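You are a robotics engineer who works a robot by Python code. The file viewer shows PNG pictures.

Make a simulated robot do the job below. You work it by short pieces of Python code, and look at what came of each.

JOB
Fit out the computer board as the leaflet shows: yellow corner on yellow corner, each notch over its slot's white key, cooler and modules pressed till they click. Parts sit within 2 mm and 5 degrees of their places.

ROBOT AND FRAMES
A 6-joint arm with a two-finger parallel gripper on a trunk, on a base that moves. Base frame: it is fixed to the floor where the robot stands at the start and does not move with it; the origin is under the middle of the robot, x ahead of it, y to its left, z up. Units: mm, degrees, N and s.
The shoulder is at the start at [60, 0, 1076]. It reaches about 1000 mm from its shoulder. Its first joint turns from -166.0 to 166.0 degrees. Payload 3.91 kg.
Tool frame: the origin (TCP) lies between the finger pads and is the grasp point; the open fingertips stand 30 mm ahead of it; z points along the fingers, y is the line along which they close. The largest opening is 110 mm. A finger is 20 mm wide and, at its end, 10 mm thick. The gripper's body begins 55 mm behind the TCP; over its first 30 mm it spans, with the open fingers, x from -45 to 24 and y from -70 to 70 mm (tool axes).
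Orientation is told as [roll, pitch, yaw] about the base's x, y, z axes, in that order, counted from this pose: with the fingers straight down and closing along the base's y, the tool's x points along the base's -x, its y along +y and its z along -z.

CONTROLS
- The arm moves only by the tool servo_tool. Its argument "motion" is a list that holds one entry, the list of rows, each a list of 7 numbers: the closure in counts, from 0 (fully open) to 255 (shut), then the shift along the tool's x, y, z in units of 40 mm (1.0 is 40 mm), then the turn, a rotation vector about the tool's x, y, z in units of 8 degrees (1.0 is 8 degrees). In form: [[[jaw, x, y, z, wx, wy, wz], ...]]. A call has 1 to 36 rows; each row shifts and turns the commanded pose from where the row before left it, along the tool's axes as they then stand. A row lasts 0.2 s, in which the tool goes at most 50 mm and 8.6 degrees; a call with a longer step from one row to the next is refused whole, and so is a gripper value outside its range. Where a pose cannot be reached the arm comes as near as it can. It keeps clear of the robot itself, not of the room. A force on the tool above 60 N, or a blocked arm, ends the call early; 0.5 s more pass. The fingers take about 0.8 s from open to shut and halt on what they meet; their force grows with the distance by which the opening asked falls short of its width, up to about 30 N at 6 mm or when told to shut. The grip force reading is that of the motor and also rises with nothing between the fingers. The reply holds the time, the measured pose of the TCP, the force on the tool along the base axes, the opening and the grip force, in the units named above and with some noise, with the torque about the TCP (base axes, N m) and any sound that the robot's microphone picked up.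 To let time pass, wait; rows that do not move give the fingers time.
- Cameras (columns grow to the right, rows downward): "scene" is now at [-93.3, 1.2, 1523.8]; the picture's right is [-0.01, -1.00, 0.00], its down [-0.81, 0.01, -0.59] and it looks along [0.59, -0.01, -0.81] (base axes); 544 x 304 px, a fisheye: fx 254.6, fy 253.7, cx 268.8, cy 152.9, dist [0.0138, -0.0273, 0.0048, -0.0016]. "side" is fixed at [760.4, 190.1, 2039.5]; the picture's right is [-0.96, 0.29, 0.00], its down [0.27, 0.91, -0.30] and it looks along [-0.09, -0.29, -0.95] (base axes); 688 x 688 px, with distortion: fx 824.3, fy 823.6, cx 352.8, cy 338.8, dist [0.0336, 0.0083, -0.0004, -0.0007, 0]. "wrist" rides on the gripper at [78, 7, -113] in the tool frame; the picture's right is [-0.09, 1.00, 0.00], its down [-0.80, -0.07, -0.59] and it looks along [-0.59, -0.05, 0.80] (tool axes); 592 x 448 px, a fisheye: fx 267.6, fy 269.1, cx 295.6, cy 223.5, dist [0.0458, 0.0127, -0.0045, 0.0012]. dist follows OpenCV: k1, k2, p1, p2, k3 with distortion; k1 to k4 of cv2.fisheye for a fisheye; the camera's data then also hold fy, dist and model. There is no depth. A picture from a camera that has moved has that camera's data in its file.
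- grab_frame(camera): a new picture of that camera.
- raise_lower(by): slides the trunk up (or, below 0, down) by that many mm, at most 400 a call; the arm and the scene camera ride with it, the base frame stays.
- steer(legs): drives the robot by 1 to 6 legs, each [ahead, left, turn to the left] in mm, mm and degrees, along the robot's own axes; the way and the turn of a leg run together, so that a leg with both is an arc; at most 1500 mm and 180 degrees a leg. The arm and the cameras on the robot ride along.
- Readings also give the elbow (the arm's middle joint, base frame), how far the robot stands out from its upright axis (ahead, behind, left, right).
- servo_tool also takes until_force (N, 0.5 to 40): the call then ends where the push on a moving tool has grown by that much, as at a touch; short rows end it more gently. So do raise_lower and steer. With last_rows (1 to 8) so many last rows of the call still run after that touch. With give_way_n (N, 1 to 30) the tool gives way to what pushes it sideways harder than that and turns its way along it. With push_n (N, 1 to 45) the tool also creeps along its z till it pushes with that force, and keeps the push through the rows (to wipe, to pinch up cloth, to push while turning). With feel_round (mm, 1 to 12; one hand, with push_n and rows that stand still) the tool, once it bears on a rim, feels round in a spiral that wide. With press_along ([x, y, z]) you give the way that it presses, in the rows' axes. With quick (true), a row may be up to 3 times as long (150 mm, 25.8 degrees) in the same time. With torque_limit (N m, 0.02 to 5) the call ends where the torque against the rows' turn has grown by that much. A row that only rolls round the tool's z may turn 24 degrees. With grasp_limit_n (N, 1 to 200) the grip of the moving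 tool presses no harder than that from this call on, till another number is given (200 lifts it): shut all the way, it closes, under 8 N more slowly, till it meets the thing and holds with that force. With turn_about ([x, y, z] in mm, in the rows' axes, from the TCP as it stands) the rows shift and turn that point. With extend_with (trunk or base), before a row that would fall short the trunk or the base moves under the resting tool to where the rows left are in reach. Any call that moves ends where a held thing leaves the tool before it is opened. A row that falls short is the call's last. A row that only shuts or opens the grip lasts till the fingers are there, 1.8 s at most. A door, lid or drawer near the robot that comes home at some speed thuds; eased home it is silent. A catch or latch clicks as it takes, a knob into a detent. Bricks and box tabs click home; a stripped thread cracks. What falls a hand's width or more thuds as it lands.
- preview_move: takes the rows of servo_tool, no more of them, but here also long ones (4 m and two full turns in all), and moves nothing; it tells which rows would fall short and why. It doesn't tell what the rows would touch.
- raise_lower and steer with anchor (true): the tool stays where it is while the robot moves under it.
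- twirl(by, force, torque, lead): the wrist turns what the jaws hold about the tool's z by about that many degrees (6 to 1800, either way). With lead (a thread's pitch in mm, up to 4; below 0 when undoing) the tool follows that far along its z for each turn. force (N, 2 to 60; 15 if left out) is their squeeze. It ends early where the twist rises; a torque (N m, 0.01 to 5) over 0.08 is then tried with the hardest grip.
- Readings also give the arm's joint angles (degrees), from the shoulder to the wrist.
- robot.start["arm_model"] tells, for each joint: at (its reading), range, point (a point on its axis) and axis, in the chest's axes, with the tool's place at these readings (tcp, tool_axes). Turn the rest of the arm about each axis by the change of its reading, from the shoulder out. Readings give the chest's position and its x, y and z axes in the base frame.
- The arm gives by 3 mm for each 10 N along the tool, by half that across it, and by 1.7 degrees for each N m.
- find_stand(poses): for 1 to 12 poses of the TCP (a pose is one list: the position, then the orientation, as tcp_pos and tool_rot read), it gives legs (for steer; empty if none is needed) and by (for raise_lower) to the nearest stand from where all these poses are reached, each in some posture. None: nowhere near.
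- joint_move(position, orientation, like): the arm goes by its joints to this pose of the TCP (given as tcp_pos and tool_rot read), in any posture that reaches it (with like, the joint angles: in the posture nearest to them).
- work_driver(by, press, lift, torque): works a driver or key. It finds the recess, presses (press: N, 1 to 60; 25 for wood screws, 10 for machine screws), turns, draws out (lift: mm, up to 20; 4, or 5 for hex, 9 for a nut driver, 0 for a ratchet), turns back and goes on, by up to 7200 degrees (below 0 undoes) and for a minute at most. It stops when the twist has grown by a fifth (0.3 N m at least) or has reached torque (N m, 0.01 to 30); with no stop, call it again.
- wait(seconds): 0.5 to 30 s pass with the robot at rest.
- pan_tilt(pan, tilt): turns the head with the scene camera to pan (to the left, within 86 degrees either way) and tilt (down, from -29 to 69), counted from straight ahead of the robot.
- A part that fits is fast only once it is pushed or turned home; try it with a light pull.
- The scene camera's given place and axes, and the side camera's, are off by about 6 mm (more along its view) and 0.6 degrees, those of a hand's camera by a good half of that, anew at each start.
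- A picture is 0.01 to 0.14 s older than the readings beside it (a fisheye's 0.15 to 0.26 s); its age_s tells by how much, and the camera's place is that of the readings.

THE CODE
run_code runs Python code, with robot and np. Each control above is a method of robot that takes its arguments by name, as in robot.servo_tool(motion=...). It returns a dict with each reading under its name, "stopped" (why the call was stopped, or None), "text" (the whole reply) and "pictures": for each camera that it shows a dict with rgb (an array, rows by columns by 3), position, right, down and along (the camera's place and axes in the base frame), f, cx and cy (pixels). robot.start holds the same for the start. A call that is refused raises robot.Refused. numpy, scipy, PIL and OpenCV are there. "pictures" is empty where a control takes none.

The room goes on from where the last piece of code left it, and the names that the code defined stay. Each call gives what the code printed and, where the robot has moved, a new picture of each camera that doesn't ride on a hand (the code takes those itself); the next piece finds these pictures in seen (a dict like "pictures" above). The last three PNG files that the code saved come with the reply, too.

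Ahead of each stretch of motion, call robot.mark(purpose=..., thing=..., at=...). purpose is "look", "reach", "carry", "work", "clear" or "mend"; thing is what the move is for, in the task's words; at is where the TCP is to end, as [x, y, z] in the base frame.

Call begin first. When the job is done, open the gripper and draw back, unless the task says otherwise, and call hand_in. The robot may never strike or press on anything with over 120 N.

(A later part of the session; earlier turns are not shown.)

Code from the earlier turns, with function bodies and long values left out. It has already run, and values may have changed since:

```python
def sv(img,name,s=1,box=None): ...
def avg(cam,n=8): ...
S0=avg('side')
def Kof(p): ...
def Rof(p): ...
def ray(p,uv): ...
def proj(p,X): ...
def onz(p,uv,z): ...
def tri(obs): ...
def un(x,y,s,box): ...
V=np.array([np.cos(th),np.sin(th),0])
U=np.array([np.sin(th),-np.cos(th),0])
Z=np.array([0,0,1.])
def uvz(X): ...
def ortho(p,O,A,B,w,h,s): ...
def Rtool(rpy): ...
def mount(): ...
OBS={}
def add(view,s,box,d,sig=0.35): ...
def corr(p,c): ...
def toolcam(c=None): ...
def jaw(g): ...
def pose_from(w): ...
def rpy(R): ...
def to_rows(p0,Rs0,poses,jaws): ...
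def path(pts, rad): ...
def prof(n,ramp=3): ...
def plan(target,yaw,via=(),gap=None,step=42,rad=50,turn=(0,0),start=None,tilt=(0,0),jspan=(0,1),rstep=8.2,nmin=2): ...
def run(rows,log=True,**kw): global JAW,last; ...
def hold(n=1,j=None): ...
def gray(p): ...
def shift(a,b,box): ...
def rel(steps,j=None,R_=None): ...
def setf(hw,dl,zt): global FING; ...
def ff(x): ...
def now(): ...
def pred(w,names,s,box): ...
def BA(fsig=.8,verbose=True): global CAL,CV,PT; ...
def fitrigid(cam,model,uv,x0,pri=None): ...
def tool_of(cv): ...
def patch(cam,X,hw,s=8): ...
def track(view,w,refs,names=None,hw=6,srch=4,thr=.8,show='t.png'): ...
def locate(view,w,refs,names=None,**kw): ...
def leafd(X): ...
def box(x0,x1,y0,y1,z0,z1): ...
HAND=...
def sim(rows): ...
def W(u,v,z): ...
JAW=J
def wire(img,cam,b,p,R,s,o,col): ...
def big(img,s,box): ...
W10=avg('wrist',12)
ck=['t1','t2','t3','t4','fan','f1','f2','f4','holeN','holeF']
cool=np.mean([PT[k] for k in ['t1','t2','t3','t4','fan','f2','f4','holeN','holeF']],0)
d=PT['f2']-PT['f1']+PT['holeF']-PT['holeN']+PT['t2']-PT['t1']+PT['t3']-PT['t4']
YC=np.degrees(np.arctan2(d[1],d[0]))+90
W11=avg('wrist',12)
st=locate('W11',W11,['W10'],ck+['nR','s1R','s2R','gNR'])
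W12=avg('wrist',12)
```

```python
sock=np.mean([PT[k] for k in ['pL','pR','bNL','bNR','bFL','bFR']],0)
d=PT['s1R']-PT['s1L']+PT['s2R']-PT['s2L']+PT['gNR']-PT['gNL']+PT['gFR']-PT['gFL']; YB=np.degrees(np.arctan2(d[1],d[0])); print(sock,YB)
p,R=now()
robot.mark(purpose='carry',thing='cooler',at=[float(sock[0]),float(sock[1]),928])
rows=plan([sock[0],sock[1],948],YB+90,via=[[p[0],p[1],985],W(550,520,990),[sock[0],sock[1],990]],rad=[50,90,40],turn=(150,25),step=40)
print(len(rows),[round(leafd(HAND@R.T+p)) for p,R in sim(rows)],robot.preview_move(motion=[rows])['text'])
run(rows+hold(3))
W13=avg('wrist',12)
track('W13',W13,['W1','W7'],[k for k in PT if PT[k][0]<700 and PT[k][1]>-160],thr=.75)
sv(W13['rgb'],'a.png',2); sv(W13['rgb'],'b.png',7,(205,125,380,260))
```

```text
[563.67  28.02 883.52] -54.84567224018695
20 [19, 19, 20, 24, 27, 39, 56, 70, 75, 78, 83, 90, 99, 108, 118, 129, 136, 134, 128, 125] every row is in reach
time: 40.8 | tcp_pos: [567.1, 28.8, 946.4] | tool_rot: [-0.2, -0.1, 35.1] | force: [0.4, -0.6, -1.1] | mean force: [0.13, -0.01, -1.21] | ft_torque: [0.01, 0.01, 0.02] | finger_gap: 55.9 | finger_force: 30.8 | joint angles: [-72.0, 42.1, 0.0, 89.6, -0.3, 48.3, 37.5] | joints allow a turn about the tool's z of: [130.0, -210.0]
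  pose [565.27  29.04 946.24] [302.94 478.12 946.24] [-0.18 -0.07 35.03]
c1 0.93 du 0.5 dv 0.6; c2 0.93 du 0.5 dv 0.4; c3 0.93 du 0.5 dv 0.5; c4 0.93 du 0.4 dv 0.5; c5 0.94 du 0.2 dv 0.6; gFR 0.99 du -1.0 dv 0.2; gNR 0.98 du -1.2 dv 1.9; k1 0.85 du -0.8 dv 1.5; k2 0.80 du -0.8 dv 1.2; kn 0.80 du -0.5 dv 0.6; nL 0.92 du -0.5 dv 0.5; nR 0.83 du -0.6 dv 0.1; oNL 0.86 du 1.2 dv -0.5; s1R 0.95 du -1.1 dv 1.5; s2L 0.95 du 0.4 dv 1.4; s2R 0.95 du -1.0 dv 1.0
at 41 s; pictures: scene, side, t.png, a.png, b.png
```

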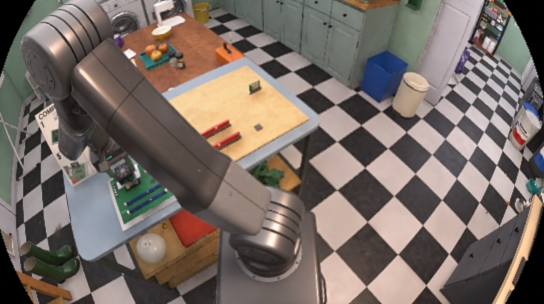

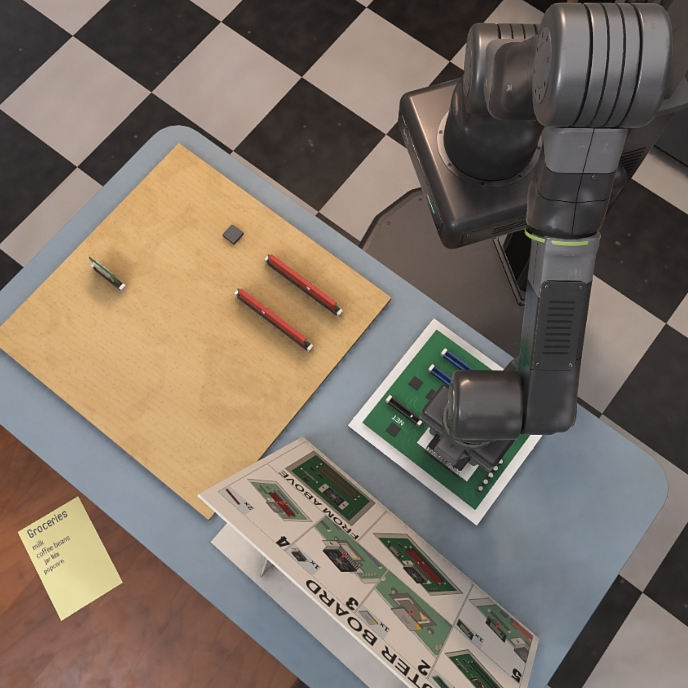

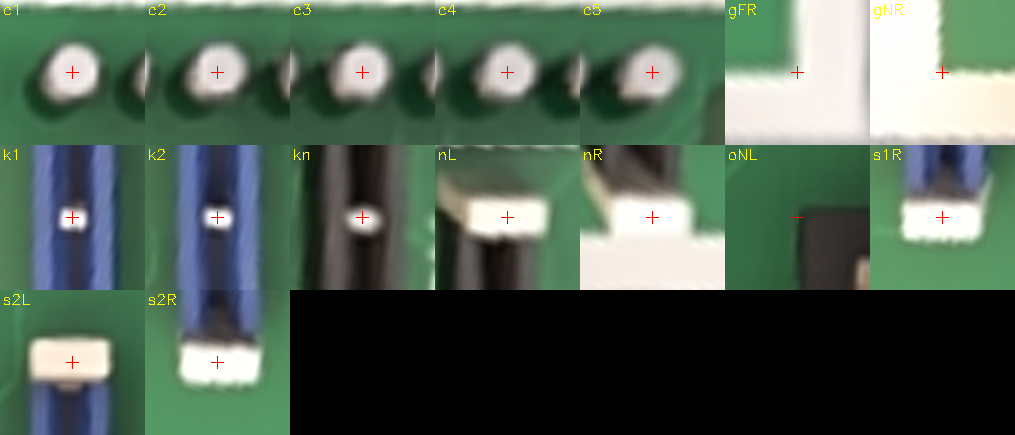

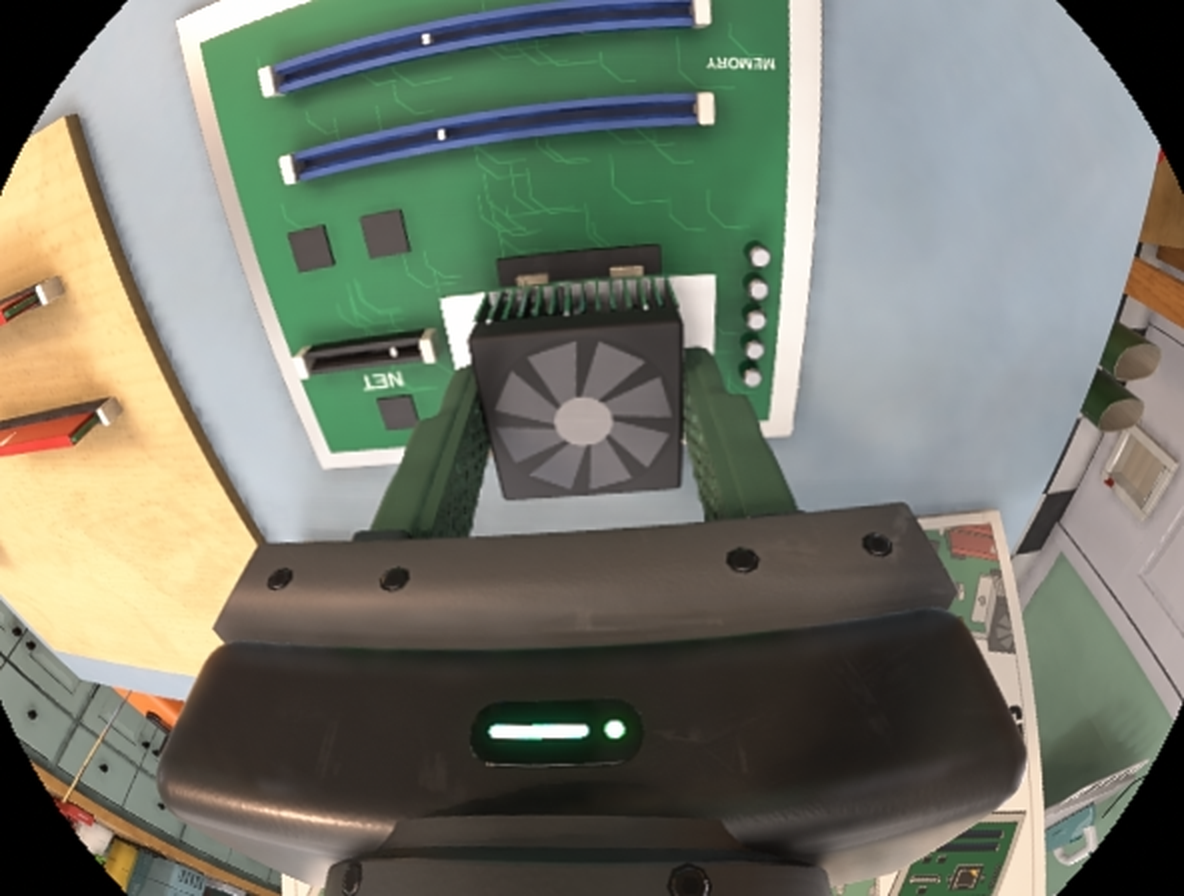

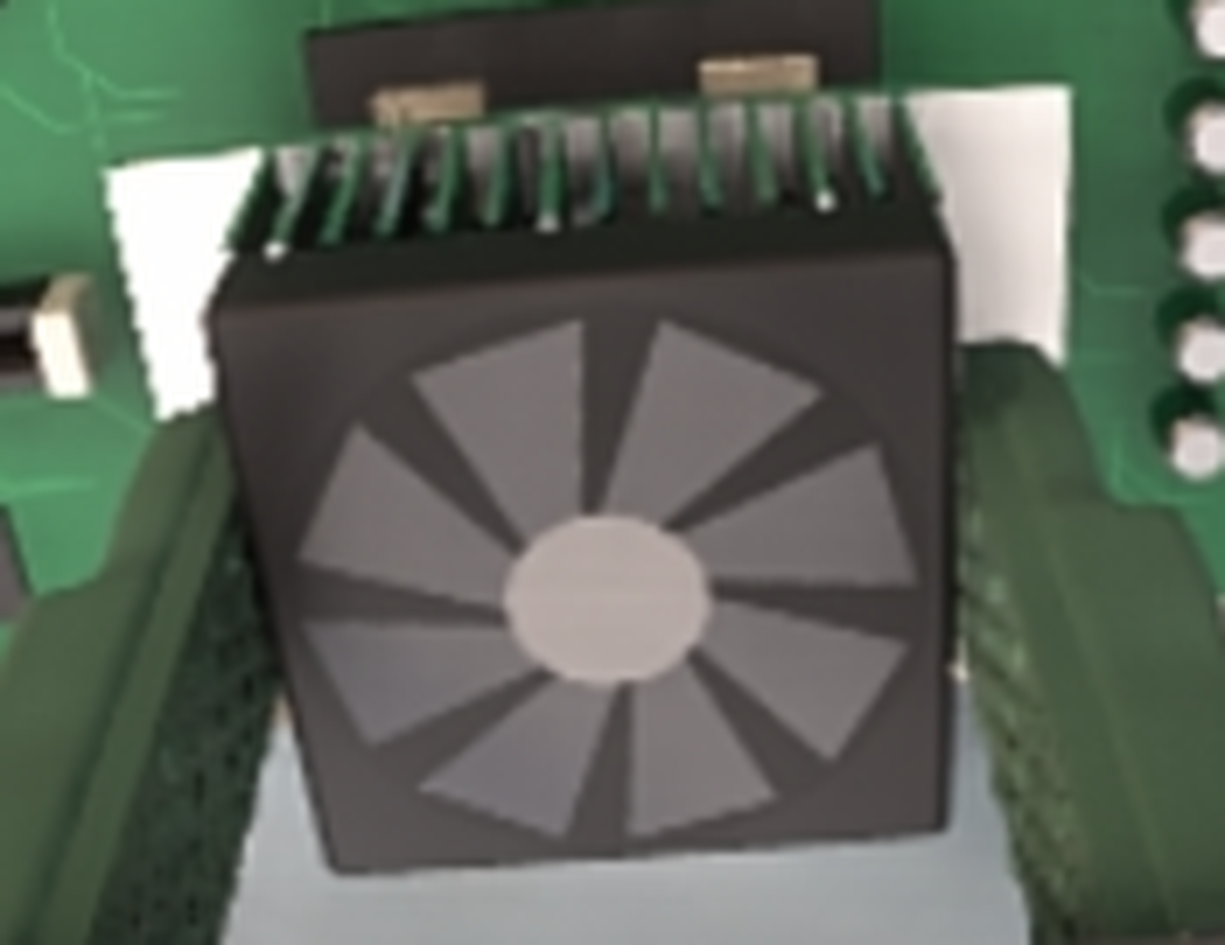

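```python
del OBS[('W13','oNL')]
add('W13',2,(0,0),{'q1':(310.5,248),'q2':(385,233),'q3':(398,413),'hAL':(43,295),'hBL':(104,414)},.5)
BA(verbose=['pL','pR','bNL','bNR','bFL','bFR','oNL','oFL','s1L','s1R','s2L','s2R','nL','nR','k1','k2','kn','gNL','u1','hAL','hBL'])
cool=np.mean([PT[k] for k in ['t1','t2','t3','t4','fan','f2','f4','holeN','holeF']],0); cool[2]=PT['holeN'][2]
Rc=Rtool([0,0,YC]); CM={k:Rc.T@(PT[k]-cool) for k in ck}; print(CM)
ob={'f2':(105,170),'f1':(1071,87),'t2':(203,317),'t1':(955,252),'t3':(331,879),'t4':(948,831),'fan':(608,597)}
x,e=fitrigid(toolcam(CAL['wrist']),np.array([CM[k] for k in ob]),np.array([un(*v,7,(205,125)) for v in ob.values()]),np.array([0,0,43.3,0,0,0]),np.array([5,5,1.5,.4,.4,3])); print(x,e)
coo=x.copy()
st=tool_of(CV['W13']); sock=np.mean([PT[k] for k in ['pL','pR','bNL','bNR','bFL','bFR']],0)
print('tool',uvz(st[0]),rpy(st[1]),'cooler',uvz(st[0]+st[1]@coo[:3]),'sock',uvz(sock))
```

```text
cost 65.05387574768295 383
wrist [ 1.83 -1.43 -0.12  0.25  0.3   0.06] [0.27 0.35 0.51 0.1  0.07 0.08]
side [ 4.03  2.44  6.49  0.49 -0.18 -0.15] [3.52 3.73 1.36 0.2  0.19 0.11]
scene [-0.06  2.11 -2.81 -0.37  0.27  0.65] [3.68 3.6  5.3  0.26 0.26 0.26]
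S rms 0.18 [ 0.02  0.02  0.01  0.02 -0.01 -0.01] [('oNL', array([0.2, 0.9])), ('t3', array([0.1, 0.8]))]
C0 rms 0.24 [-0.    0.01 -0.01 -0.01  0.01  0.02] []
W0 rms 0.33 [ 0.08  0.06  0.01 -0.06  0.01 -0.05] [('gNL', array([-0.9, -0.1]))]
W1 rms 0.17 [-1.37  2.    1.91 -0.09  0.06  0.11] []
W2 rms 0.13 [ 0.45 -0.27  1.23 -0.    0.06  0.01] []
W4 rms 0.09 [-0.06 -0.18 -0.25  0.01 -0.04  0.04] []
W6 rms 0.17 [-0.37 -0.16 -0.73  0.05 -0.06 -0.03] []
W7 rms 0.11 [ 0.19  0.2   0.14 -0.01  0.    0.1 ] []
W8 rms 0.08 [-0.25 -0.37 -0.1   0.06  0.01 -0.08] []
W9 rms 0.14 [ 0.42  0.06  1.37 -0.02  0.06  0.05] []
W10 rms 0.14 [-0.62 -0.26 -0.35  0.06 -0.05 -0.05] []
W11 rms 0.19 [ 0.25  0.01  0.24  0.01  0.02 -0.01] []
W13 rms 0.21 [-0.04  0.08 -1.26  0.06 -0.04 -0.04] [('hAL', array([-0.1, -0.9]))]
bFL [568.83  56.98 879.97] [282.2  497.18 879.97] [0.33 0.32 0.79]
bFR [592.37  23.38 880.  ] [323.23 496.96 880.  ] [0.47 0.46 0.82]
bNL [535.41  32.69 880.  ] [282.71 455.86 880.  ] [0.3  0.38 0.78]
bNR [558.84  -0.45 880.  ] [323.3  455.83 880.  ] [0.47 0.47 0.82]
gNL [415.48  14.49 873.38] [228.26 347.46 873.38] [0.48 0.4  0.6 ]
hAL [ 660.76 -213.83  879.11] [556.34 415.7  879.11] [0.55 0.66 0.89]
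hBL [ 717.46 -173.72  878.95] [556.37 485.16 878.95] [0.52 0.56 0.88]
k1 [499.77 -64.59 880.79] [341.51 370.55 880.79] [0.35 0.4  0.6 ]
k2 [525.14 -46.96 880.69] [341.79 401.45 880.69] [0.32 0.37 0.59]
kn [606.12 -32.28 880.42] [376.6  476.03 880.42] [0.38 0.34 0.66]
nL [597.79 -20.34 883.98] [362.04 476.12 883.98] [0.33 0.33 0.6 ]
nR [629.84 -65.36 883.97] [417.3  476.27 883.97] [0.39 0.36 0.59]
oFL [570.6   68.1  877.35] [274.15 505.04 877.35] [0.45 0.37 1.32]
oNL [523.98  35.05 877.32] [274.18 447.89 877.32] [0.3  0.6  1.34]
pL [543.16  57.29 889.74] [267.11 476.4  889.74] [0.3  0.36 0.97]
pR [584.44  -1.21 889.75] [338.72 476.28 889.75] [0.46 0.46 1.01]
s1L [452.25   3.23 883.44] [258.7  370.96 883.44] [0.41 0.39 0.59]
s1R [ 531.67 -109.46  883.53] [396.56 370.67 883.53] [0.38 0.42 0.59]
s2L [477.58  20.85 883.69] [258.95 401.82 883.69] [0.35 0.34 0.57]
s2R [556.61 -91.98 883.65] [396.71 401.12 883.65] [0.37 0.39 0.59]
u1 [1009.51 -331.39  872.39] [853.81 632.41 872.39] [0.55 0.49 1.06]
{'t1': array([ 27.39,  27.46, -32.49]), 't2': array([ 27.28, -27.18, -32.58]), 't3': array([-27.56, -27.48, -32.66]), 't4': array([-27.42,  27.52, -32.6 ]), 'fan': array([  0.11,  -0.02, -33.68]), 'f1': array([27.4 , 42.86, -0.07]), 'f2': array([ 27.72, -42.74,  -0.05]), 'f4': array([-27.62,  42.39,   0.04]), 'holeN': array([ 0.04, 35.89,  0.  ]), 'holeF': array([  0.07, -35.84,  -0.  ])}
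[-0.48 -0.01 44.13  0.15  0.75  0.02] 0.3044331439118346
tool [302.99 477.31 947.22] [-0.23 -0.   35.04] cooler [303.17 477.79 903.09] sock [302.88 476.42 883.24]
at 41 s; pictures: none, as the robot has not moved
```

```python
Rt=Rtool([0,0,YB+90]); t=sock-Rt@coo[:3]; t[2]=940.5
run(plan(t,YB+90,step=4,start=st)+hold(3))
W14=avg('wrist',12)
BK=[k for k in PT if PT[k][0]<700 and PT[k][1]>-160]
st=locate('W14',W14,['W13'],BK,show=None)
print('cooler',uvz(st[0]+st[1]@coo[:3]),'sock',uvz(sock))
S14=avg('side'); sv(S14['rgb'],'c.png',10,(405,400,505,495))
```

```text
time: 41.8 | tcp_pos: [562.2, 27.3, 940.5] | tool_rot: [-0.2, -0.2, 35.1] | force: [0.4, -0.5, -1.6] | mean force: [0.05, 0.16, -1.29] | ft_torque: [0.0, -0.01, 0.03] | finger_gap: 55.9 | finger_force: 29.9 | joint angles: [-72.2, 42.5, 0.0, 90.1, -0.3, 47.4, 37.8] | joints allow a turn about the tool's z of: [130.0, -210.0]
  pose [563.56  27.88 940.01] [302.91 476.05 940.01] [-0.24 -0.1  35.07]
c1 0.99 du -0.1 dv 0.2; c2 0.99 du -0.2 dv 0.2; c3 0.99 du -0.2 dv 0.2; c4 0.98 du -0.4 dv 0.2; c5 0.98 du -0.5 dv 0.5; gFR 1.00 du -0.5 dv 0.5; gNR 1.00 du -0.8 dv 0.9; k1 0.97 du -0.6 dv 0.6; k2 0.97 du -0.6 dv 0.4; kn 0.97 du -0.6 dv 0.2; nL 0.99 du -0.5 dv 0.1; nR 1.00 du -0.5 dv 0.1; s1R 0.99 du -0.8 dv 0.6; s2L 0.99 du -0.1 dv 0.6; s2R 1.00 du -0.6 dv 0.5
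W14 n 15 rms 0.16 [-0.35  0.16 -0.54  0.08 -0.02 -0.  ] tool [563.45  27.35 940.42] [303.27 475.65 940.42] [-0.25 -0.01 35.06]
cooler [303.47 476.14 896.29] sock [302.88 476.42 883.24]
at 42 s; pictures: scene, side, c.png
```

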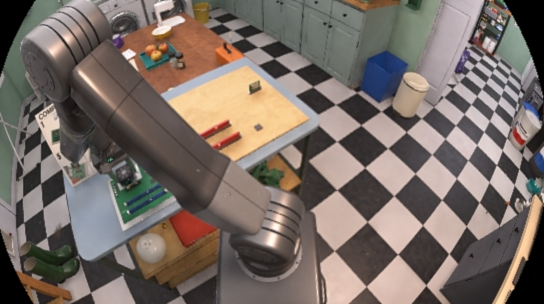

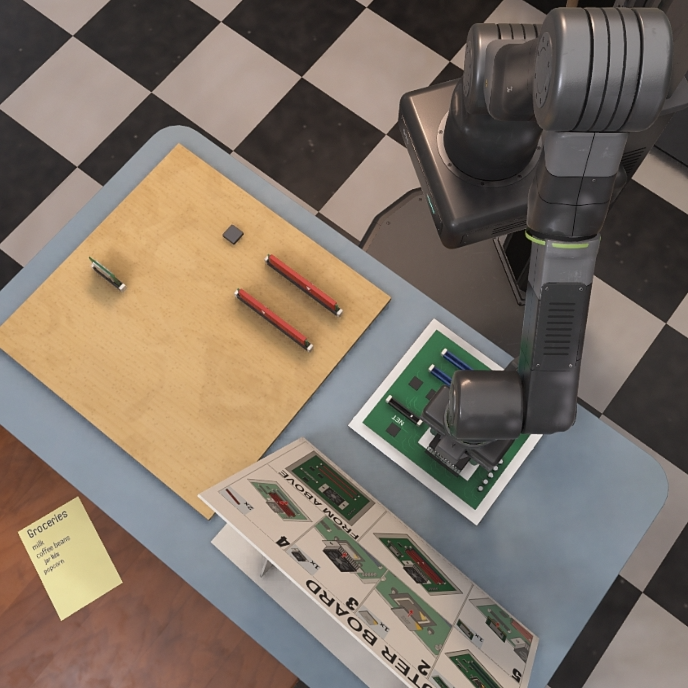

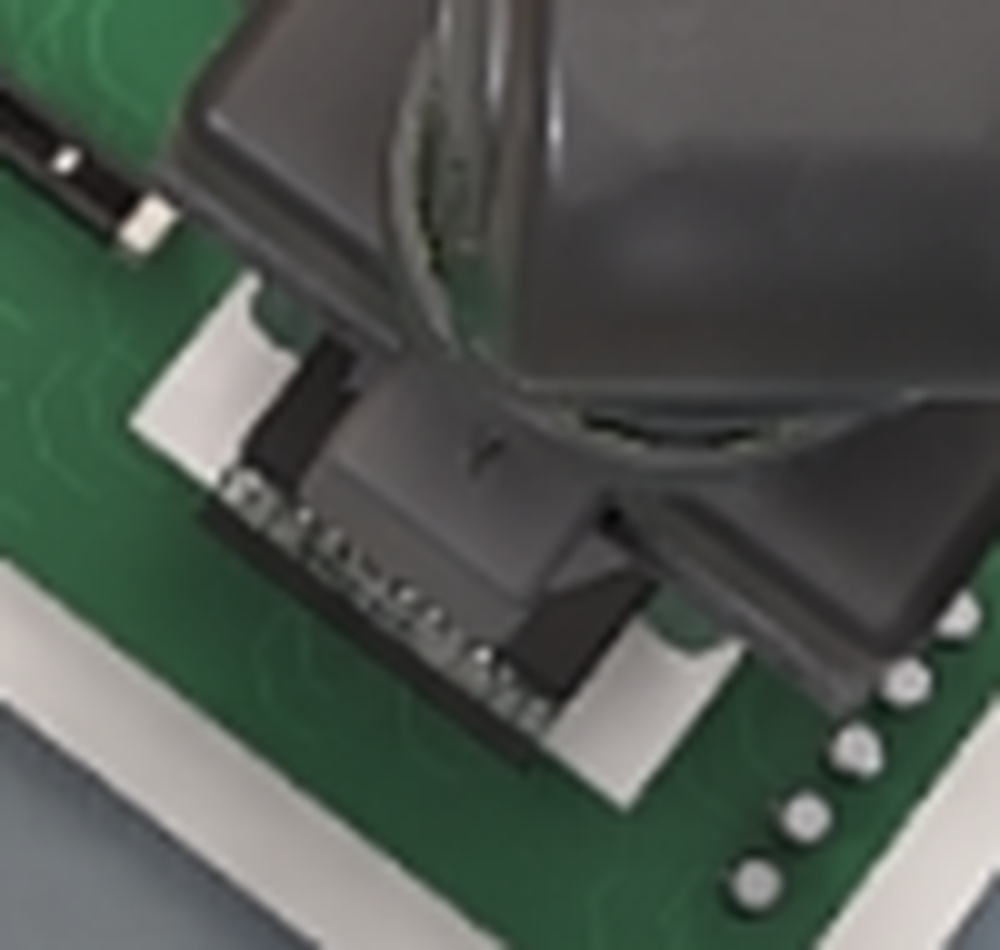

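```python
q=onz(CV['S'],[un(127,422,10,(405,400)),un(627,811,10,(405,400))],896.3); print(uvz(q),uvz(q.mean(0)-27.5*V))
run(rel([(-.5*U+.2*V)/2-.9*Z]*2+[[0,0,-1]]*13)+hold(3),until_force=5,last_rows=3)
W15=avg('wrist',12)
st=locate('W15',W15,['W14'],BK,show=None)
print('cooler',uvz(st[0]+st[1]@coo[:3]),'sock',uvz(sock),shift(W14,W15,(255,170,330,240)))
sv(W15['rgb'],'b.png',6,(195,115,395,260))
```

```text
[[346.51 504.06 896.3 ]
 [260.46 504.81 896.3 ]] [303.48 476.93 896.3 ]
time: 44.3 | tcp_pos: [562.6, 28.2, 937.2] | tool_rot: [-0.1, 0.1, 35.3] | force: [-0.5, 0.3, -1.4] | mean force: [-0.62, -0.23, -1.62] | ft_torque: [0.05, 0.03, -0.01] | finger_gap: 55.9 | finger_force: 29.8 | joint angles: [-72.1, 43.0, 0.0, 90.0, 0.0, 47.0, 37.3] | joints allow a turn about the tool's z of: [130.0, -210.0] | a touch in row 7; it went on from row 16
  pose [562.93  27.97 936.2 ] [302.47 475.59 936.2 ] [-0.08  0.09 35.25]
c1 0.99 du -0.4 dv -0.5; c2 0.99 du -0.2 dv -0.6; c3 0.99 du -0.4 dv -0.6; c4 0.99 du -0.5 dv -0.6; c5 0.98 du -0.5 dv -0.5; gFR 0.99 du -0.5 dv -0.4; gNR 1.00 du -0.6 dv 0.0; k1 0.98 du -0.6 dv -0.2; k2 0.99 du -0.6 dv -0.4; kn 0.98 du -0.8 dv -0.5; nL 1.00 du -0.6 dv -0.6; nR 0.99 du -0.4 dv -0.5; s1R 0.99 du -0.6 dv -0.1; s2L 0.99 du -0.2 dv -0.2; s2R 0.99 du -0.6 dv -0.4
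W15 n 15 rms 0.14 [-0.43  0.6  -0.04  0.02 -0.01  0.03] tool [563.51  27.78 936.55] [302.96 475.96 936.55] [-0.06  0.11 35.22]
cooler [303.01 476.35 892.42] sock [302.88 476.42 883.24] [-0.   -0.03]
at 44 s; pictures: scene, side, b.png
```

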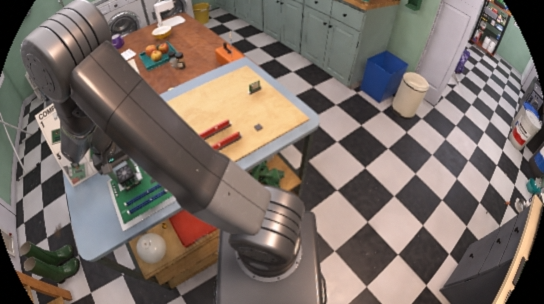

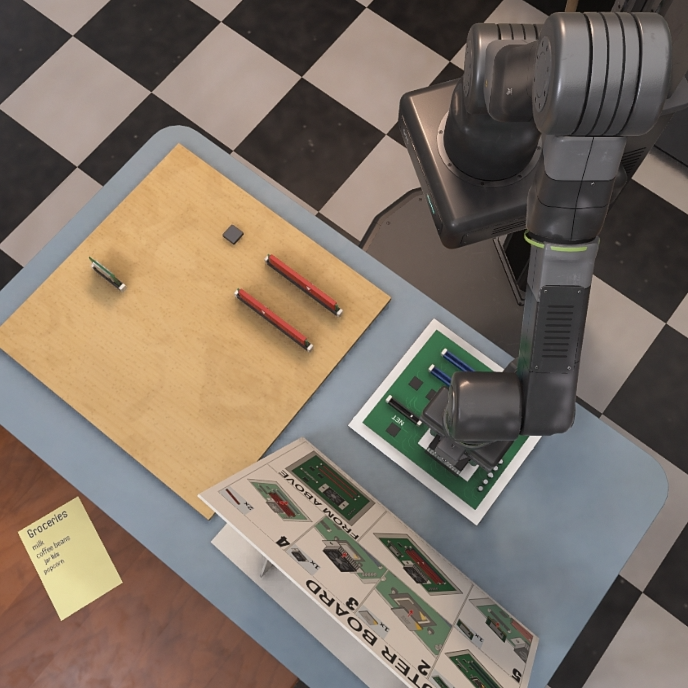

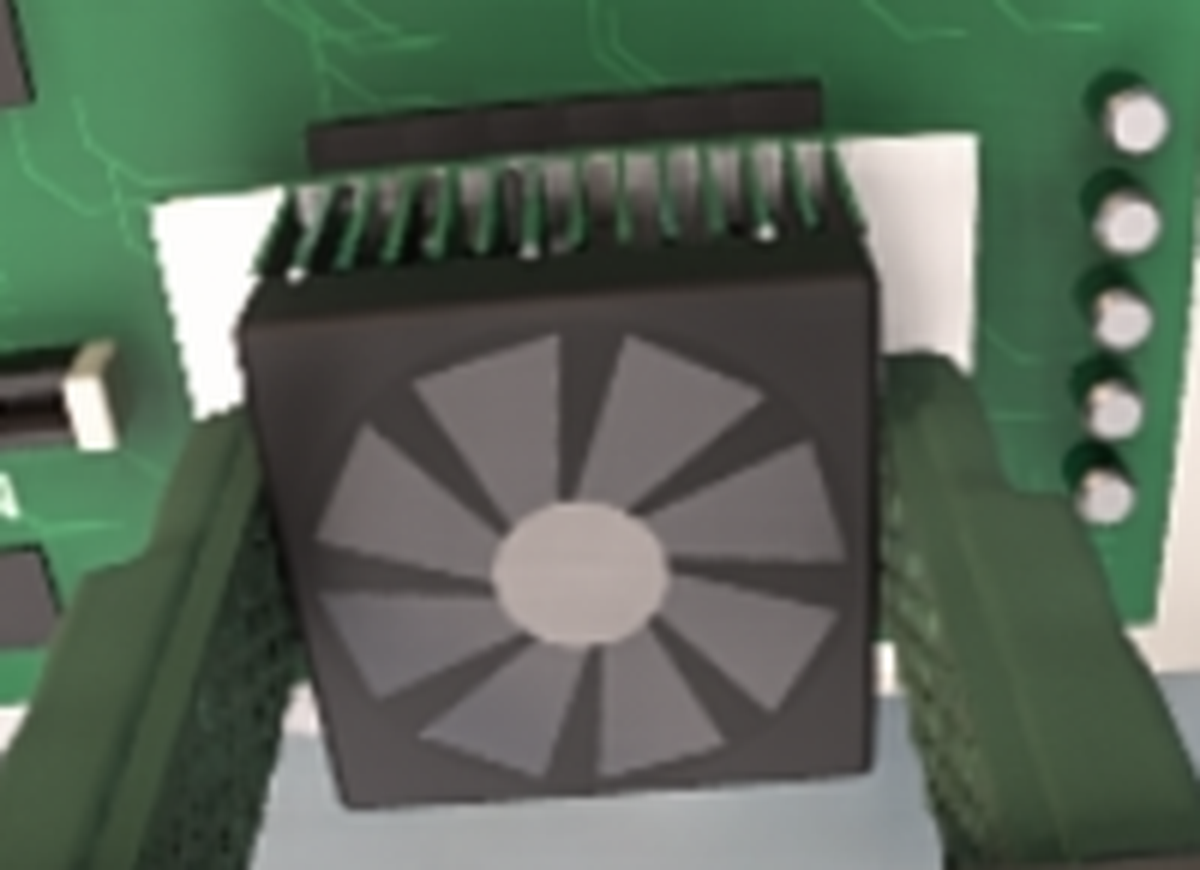

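```python
robot.mark(purpose='work',thing='cooler',at=[563.5,27.8,929])
run(rel([[0,0,-1]]*17),until_force=24)
W16=avg('wrist',12)
st=locate('W16',W16,['W15'],BK,show=None)
print('cooler',uvz(st[0]+st[1]@coo[:3]),'sock',uvz(sock),shift(W14,W16,(255,170,330,240)))
sv(W16['rgb'],'b.png',6,(195,115,395,260))
```

```text
time: 48.4 | tcp_pos: [562.9, 28.1, 929.5] | tool_rot: [0.1, -0.1, 35.1] | force: [-2.9, -3.0, 0.7] | ft_torque: [0.15, -0.03, 0.01] | finger_gap: 55.9 | finger_force: 29.8 | joint angles: [-72.1, 43.8, 0.0, 90.3, 0.0, 45.8, 37.4] | joints allow a turn about the tool's z of: [130.0, -210.0] | heard: snap | stopped in row 17: the force on the tool changed by as much as was asked; the commanded pose now lies on the row's line, as far along as the tool got
  pose [561.73  27.74 928.42] [301.96 474.47 928.42] [ 0.06 -0.11 35.17]
c1 0.99 du -0.6 dv -1.1; c2 0.98 du -0.6 dv -1.2; c3 0.99 du -0.9 dv -1.2; c4 0.98 du -0.8 dv -1.4; c5 0.99 du -1.0 dv -1.1; gFR 0.99 du -1.4 dv -1.2; gNR 1.00 du -1.6 dv -0.5; k1 0.98 du -1.4 dv -0.8; k2 0.97 du -1.4 dv -1.0; kn 0.96 du -1.5 dv -1.2; nL 0.99 du -1.4 dv -1.4; nR 0.99 du -1.4 dv -1.5; s1R 0.99 du -1.6 dv -0.8; s2L 0.99 du -0.8 dv -0.8; s2R 0.99 du -1.5 dv -1.0
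W16 n 15 rms 0.16 [-0.92  1.32 -0.04  0.03  0.01 -0.02] tool [563.03  27.44 929.2 ] [302.96 475.36 929.2 ] [ 0.05 -0.08 35.19]
cooler [302.93 475.91 885.07] sock [302.88 476.42 883.24] [-0.06 -0.07]
at 48 s; pictures: scene, side, b.png
```

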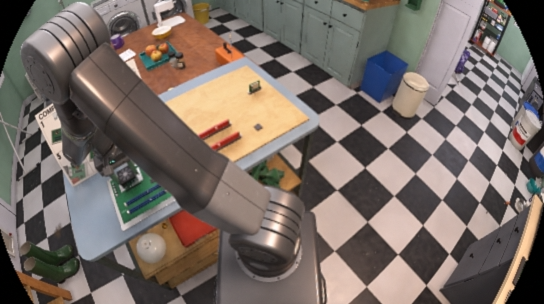

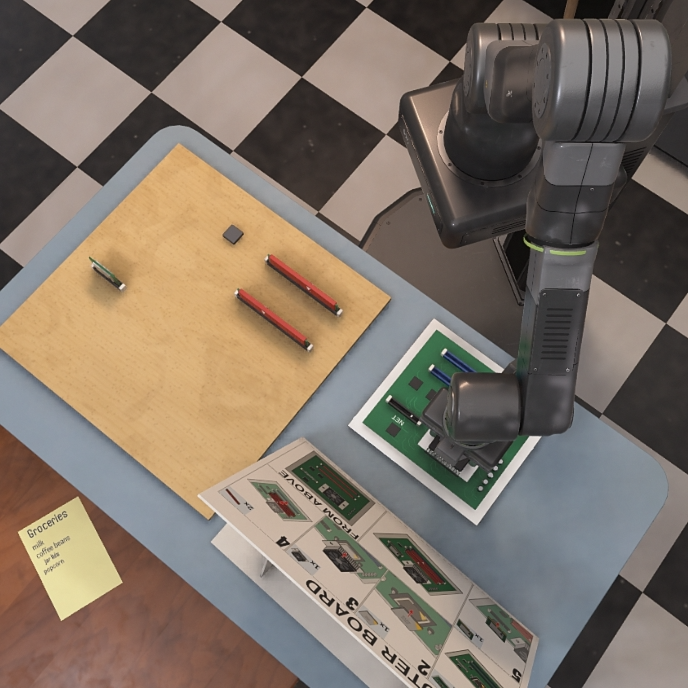

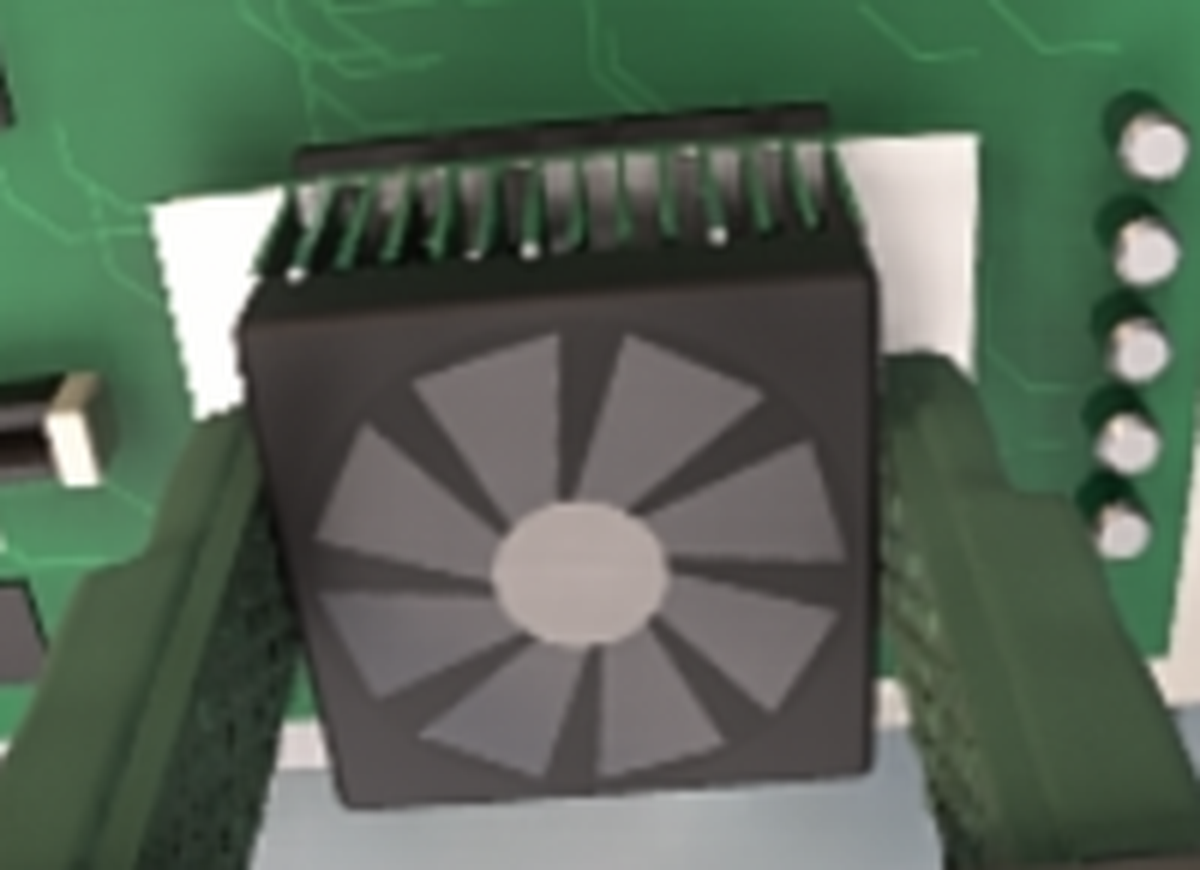

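```python
run(rel([[0,0,.7]]*3)+hold(3))
W17=avg('wrist',8)
st=locate('W17',W17,['W16'],BK,show=None); print(shift(W16,W17,(255,170,330,240)))
hA=onz(CV['S'],[un(838,610,6,(200,210)),un(399,291,6,(200,210))],879); hB=onz(CV['S'],[un(659,821,6,(200,210)),un(218,494,6,(200,210))],879)
print(uvz(hA),uvz(hB))
for z in [898,902,906]: print(z,uvz(onz(CV['S'],[un(x,y,6,(200,210)) for x,y in [(424,274),(813,564),(242,480),(632,781)]],z)).round(1).tolist())
```

```text
time: 49.7 | tcp_pos: [562.9, 28.1, 929.5] | tool_rot: [0.1, -0.1, 35.1] | force: [-4.4, 1.6, -8.0] | mean force: [-3.25, 1.35, -6.48] | ft_torque: [0.11, -0.01, 0.0] | finger_gap: 55.9 | finger_force: 29.8 | joint angles: [-72.1, 43.7, 0.0, 90.5, 0.0, 45.6, 37.4] | joints allow a turn about the tool's z of: [130.0, -210.0]
  pose [561.79  27.77 928.49] [301.97 474.55 928.49] [ 0.07 -0.12 35.17]
c1 1.00 du -0.6 dv -1.1; c2 1.00 du -0.8 dv -1.2; c3 1.00 du -0.9 dv -1.2; c4 0.99 du -0.9 dv -1.4; c5 1.00 du -1.0 dv -1.1; gFR 1.00 du -1.5 dv -1.2; gNR 1.00 du -1.6 dv -0.5; k1 1.00 du -1.4 dv -0.8; k2 1.00 du -1.4 dv -1.0; kn 0.99 du -1.5 dv -1.2; nL 1.00 du -1.4 dv -1.4; nR 1.00 du -1.4 dv -1.5; s1R 1.00 du -1.6 dv -0.8; s2L 1.00 du -0.8 dv -0.8; s2R 1.00 du -1.5 dv -1.0
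W17 n 15 rms 0.16 [-0.91  1.3  -0.    0.03 -0.01 -0.02] tool [563.11  27.46 929.23] [302.99 475.45 929.23] [ 0.05 -0.09 35.18]
[ 0.01 -0.01]
[[556.23 415.27 879.  ]
 [696.93 416.73 879.  ]] [[556.49 485.22 879.  ]
 [697.01 486.78 879.  ]]
898 [[688.1, 414.5, 898.0], [563.9, 414.8, 898.0], [687.9, 484.3, 898.0], [563.4, 485.4, 898.0]]
902 [[686.7, 415.6, 902.0], [562.9, 415.9, 902.0], [686.5, 485.2, 902.0], [562.5, 486.3, 902.0]]
906 [[685.3, 416.7, 906.0], [561.9, 417.0, 906.0], [685.1, 486.0, 906.0], [561.5, 487.1, 906.0]]
at 50 s; pictures: scene, side
```

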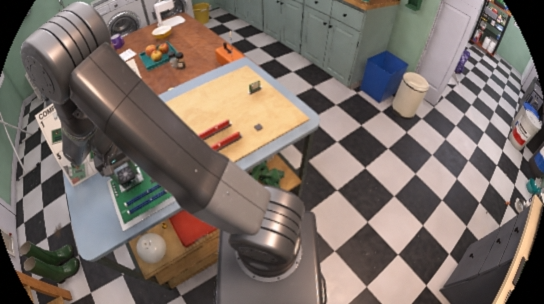

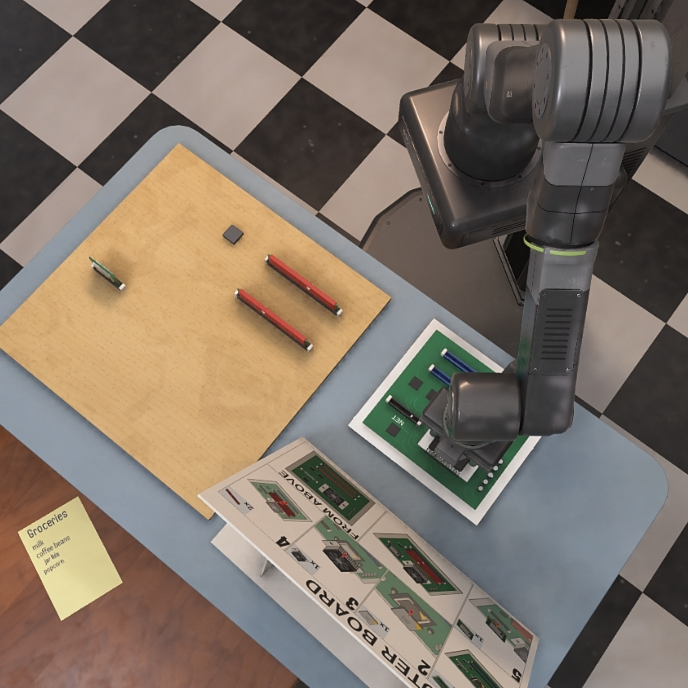

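```python
p,R=now()
robot.mark(purpose='clear',thing='cooler',at=[float(p[0]),float(p[1]),float(p[2])])
run(hold(1,jaw(70)))
p,R=now(); mB=W(625,486,962)
robot.mark(purpose='reach',thing='first memory module',at=[float(mB[0]),float(mB[1]),916])
rows=plan(mB,YB+180,via=[[p[0],p[1],990],[mB[0],mB[1],990]],rad=[32,27],turn=(35,20),gap=30,jspan=(.25,.85))
print(len(rows),[round(leafd(HAND@R.T+p)) for p,R in sim(rows)],robot.preview_move(motion=[rows])['text'])
run(rows+hold(3,rows[-1][0]))
W18=avg('wrist',12); S18=avg('side')
sv(W18['rgb'],'a.png',2); sv(W18['rgb'],'b.png',6,(165,45,355,255)); sv(S18['rgb'],'c.png',10,(405,400,505,495))
```

```text
time: 51.0 | tcp_pos: [563.2, 27.9, 929.5] | tool_rot: [0.1, -0.1, 35.1] | force: [-0.6, 0.1, 0.0] | mean force: [-0.43, 0.61, -0.77] | ft_torque: [-0.01, 0.01, 0.02] | finger_gap: 70.7 | finger_force: 0.0 | joint angles: [-72.2, 43.7, 0.0, 90.4, -0.1, 45.7, 37.4] | joints allow a turn about the tool's z of: [130.0, -210.0]
  pose [562.16  27.61 928.52] [302.31 474.75 928.52] [ 0.03 -0.1  35.17]
16 [121, 127, 137, 136, 129, 122, 115, 109, 107, 110, 118, 129, 141, 149, 146, 144] every row is in reach
time: 55.0 | tcp_pos: [758.9, -229.6, 962.6] | tool_rot: [-0.1, -0.1, 125.0] | force: [0.4, 1.0, -1.1] | mean force: [0.09, 0.11, -0.29] | ft_torque: [-0.02, 0.02, 0.02] | finger_gap: 29.7 | finger_force: 0.0 | joint angles: [-32.7, 36.1, 0.0, 97.6, 0.1, 46.1, -91.9] | joints allow a turn about the tool's z of: [260.0, -80.0]
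  pose [ 758.81 -229.76  963.34] [626.   486.52 963.34] [ -0.08  -0.06 125.  ]
at 55 s; pictures: scene, side, a.png, b.png, c.png
```

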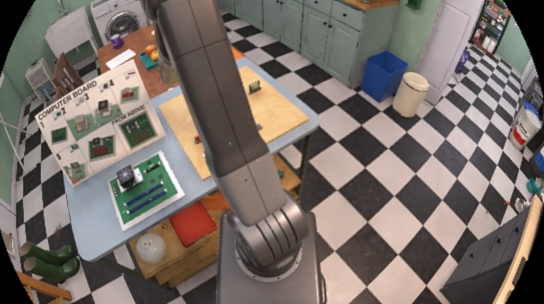

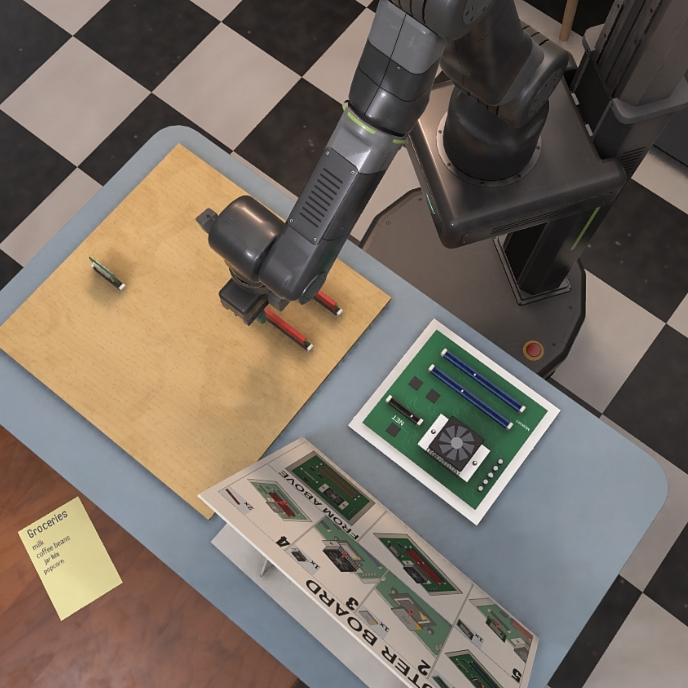

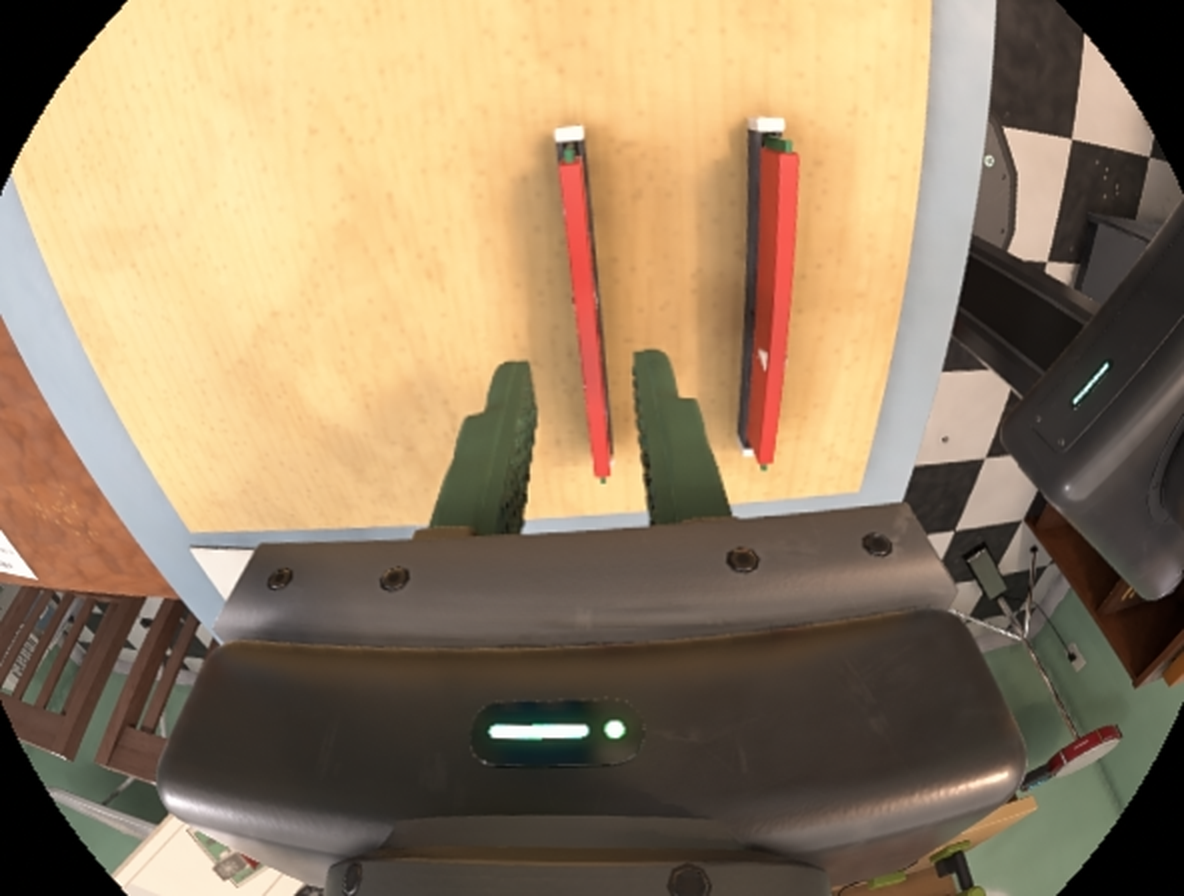

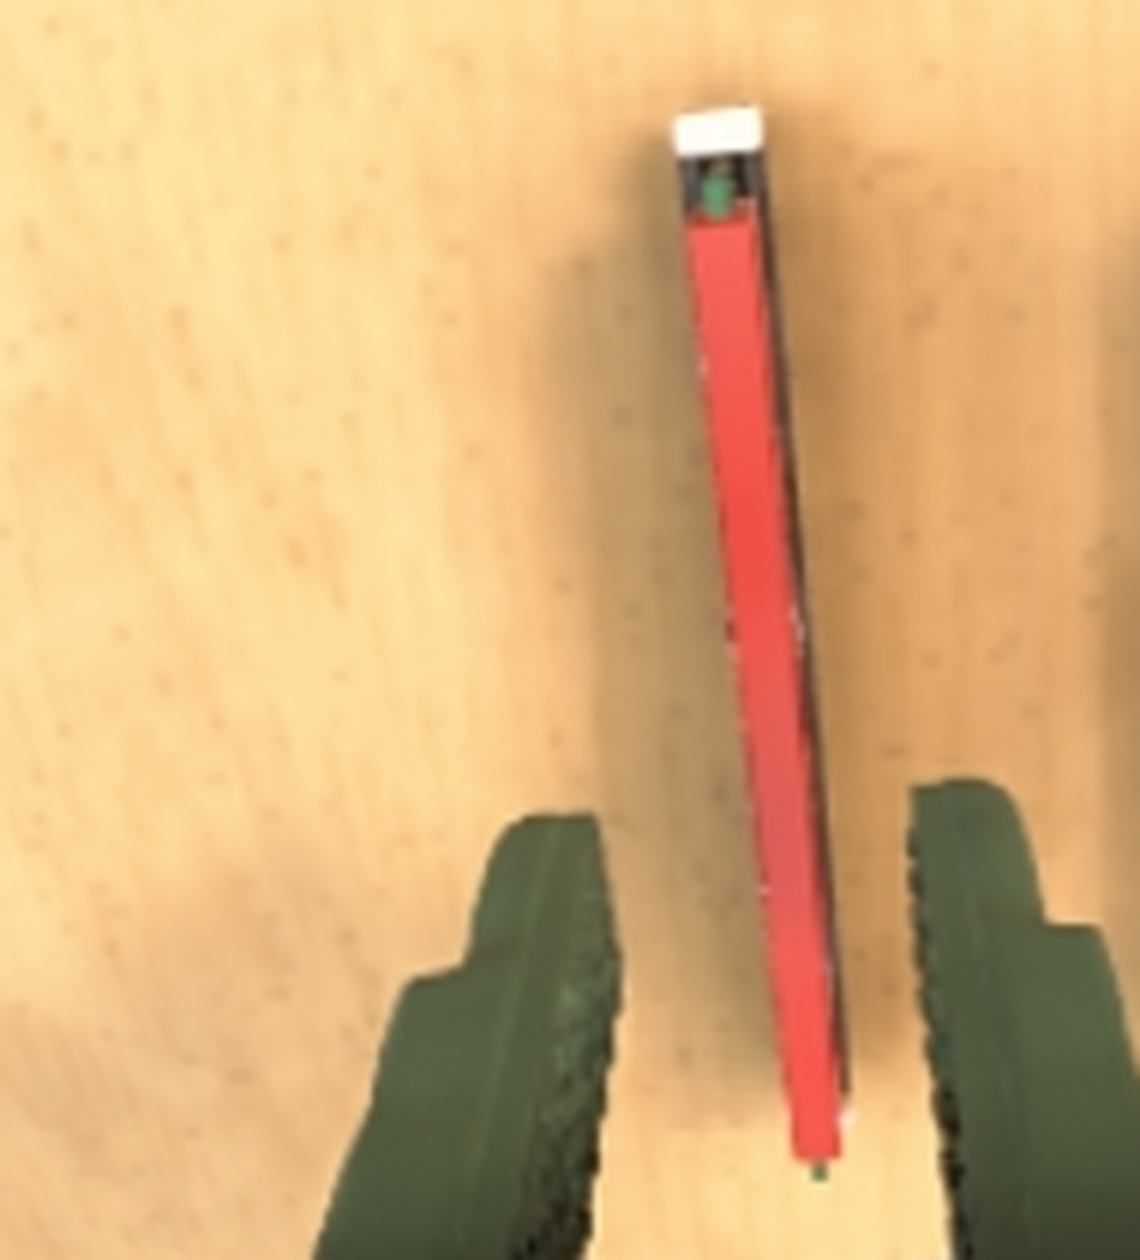

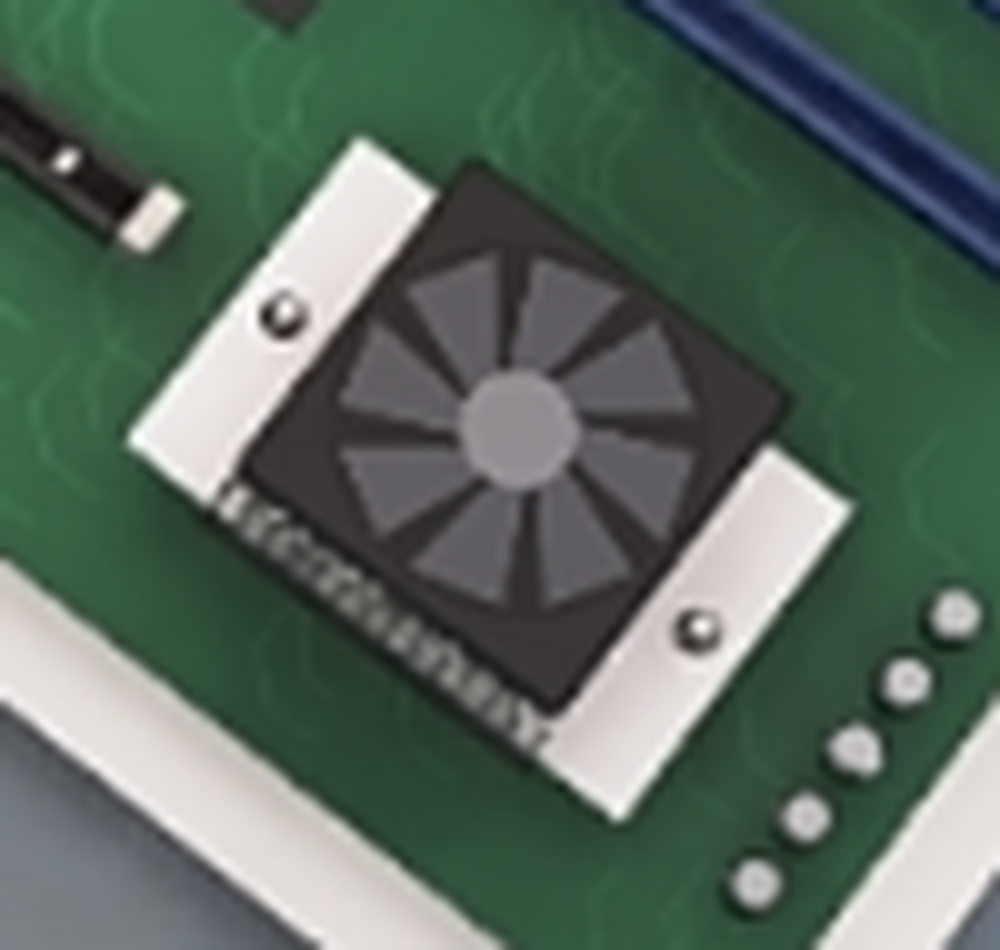

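```python
def tiles(L,s,name,n=3):
    T=[big(p['rgb'],s,(x,y,x+40,y+40)) for p,x,y in L]
    while len(T)%n: T.append(np.zeros_like(T[0]))
    sv(np.vstack([np.hstack(T[i:i+n]) for i in range(0,len(T),n)]),name)
TL=[(W18,365,50),(W18,360,205),(W10,475,95),(W10,535,95),(W11,515,120),(W13,25,190)]
tiles(TL,10,'a.png')
TS=[(S0,250,240),(S0,318,290),(S0,220,275),(S0,288,325),(W18,265,55),(W18,280,215)]
tiles(TS,10,'b.png')
```

```text
at 55 s; pictures: a.png, b.png
```

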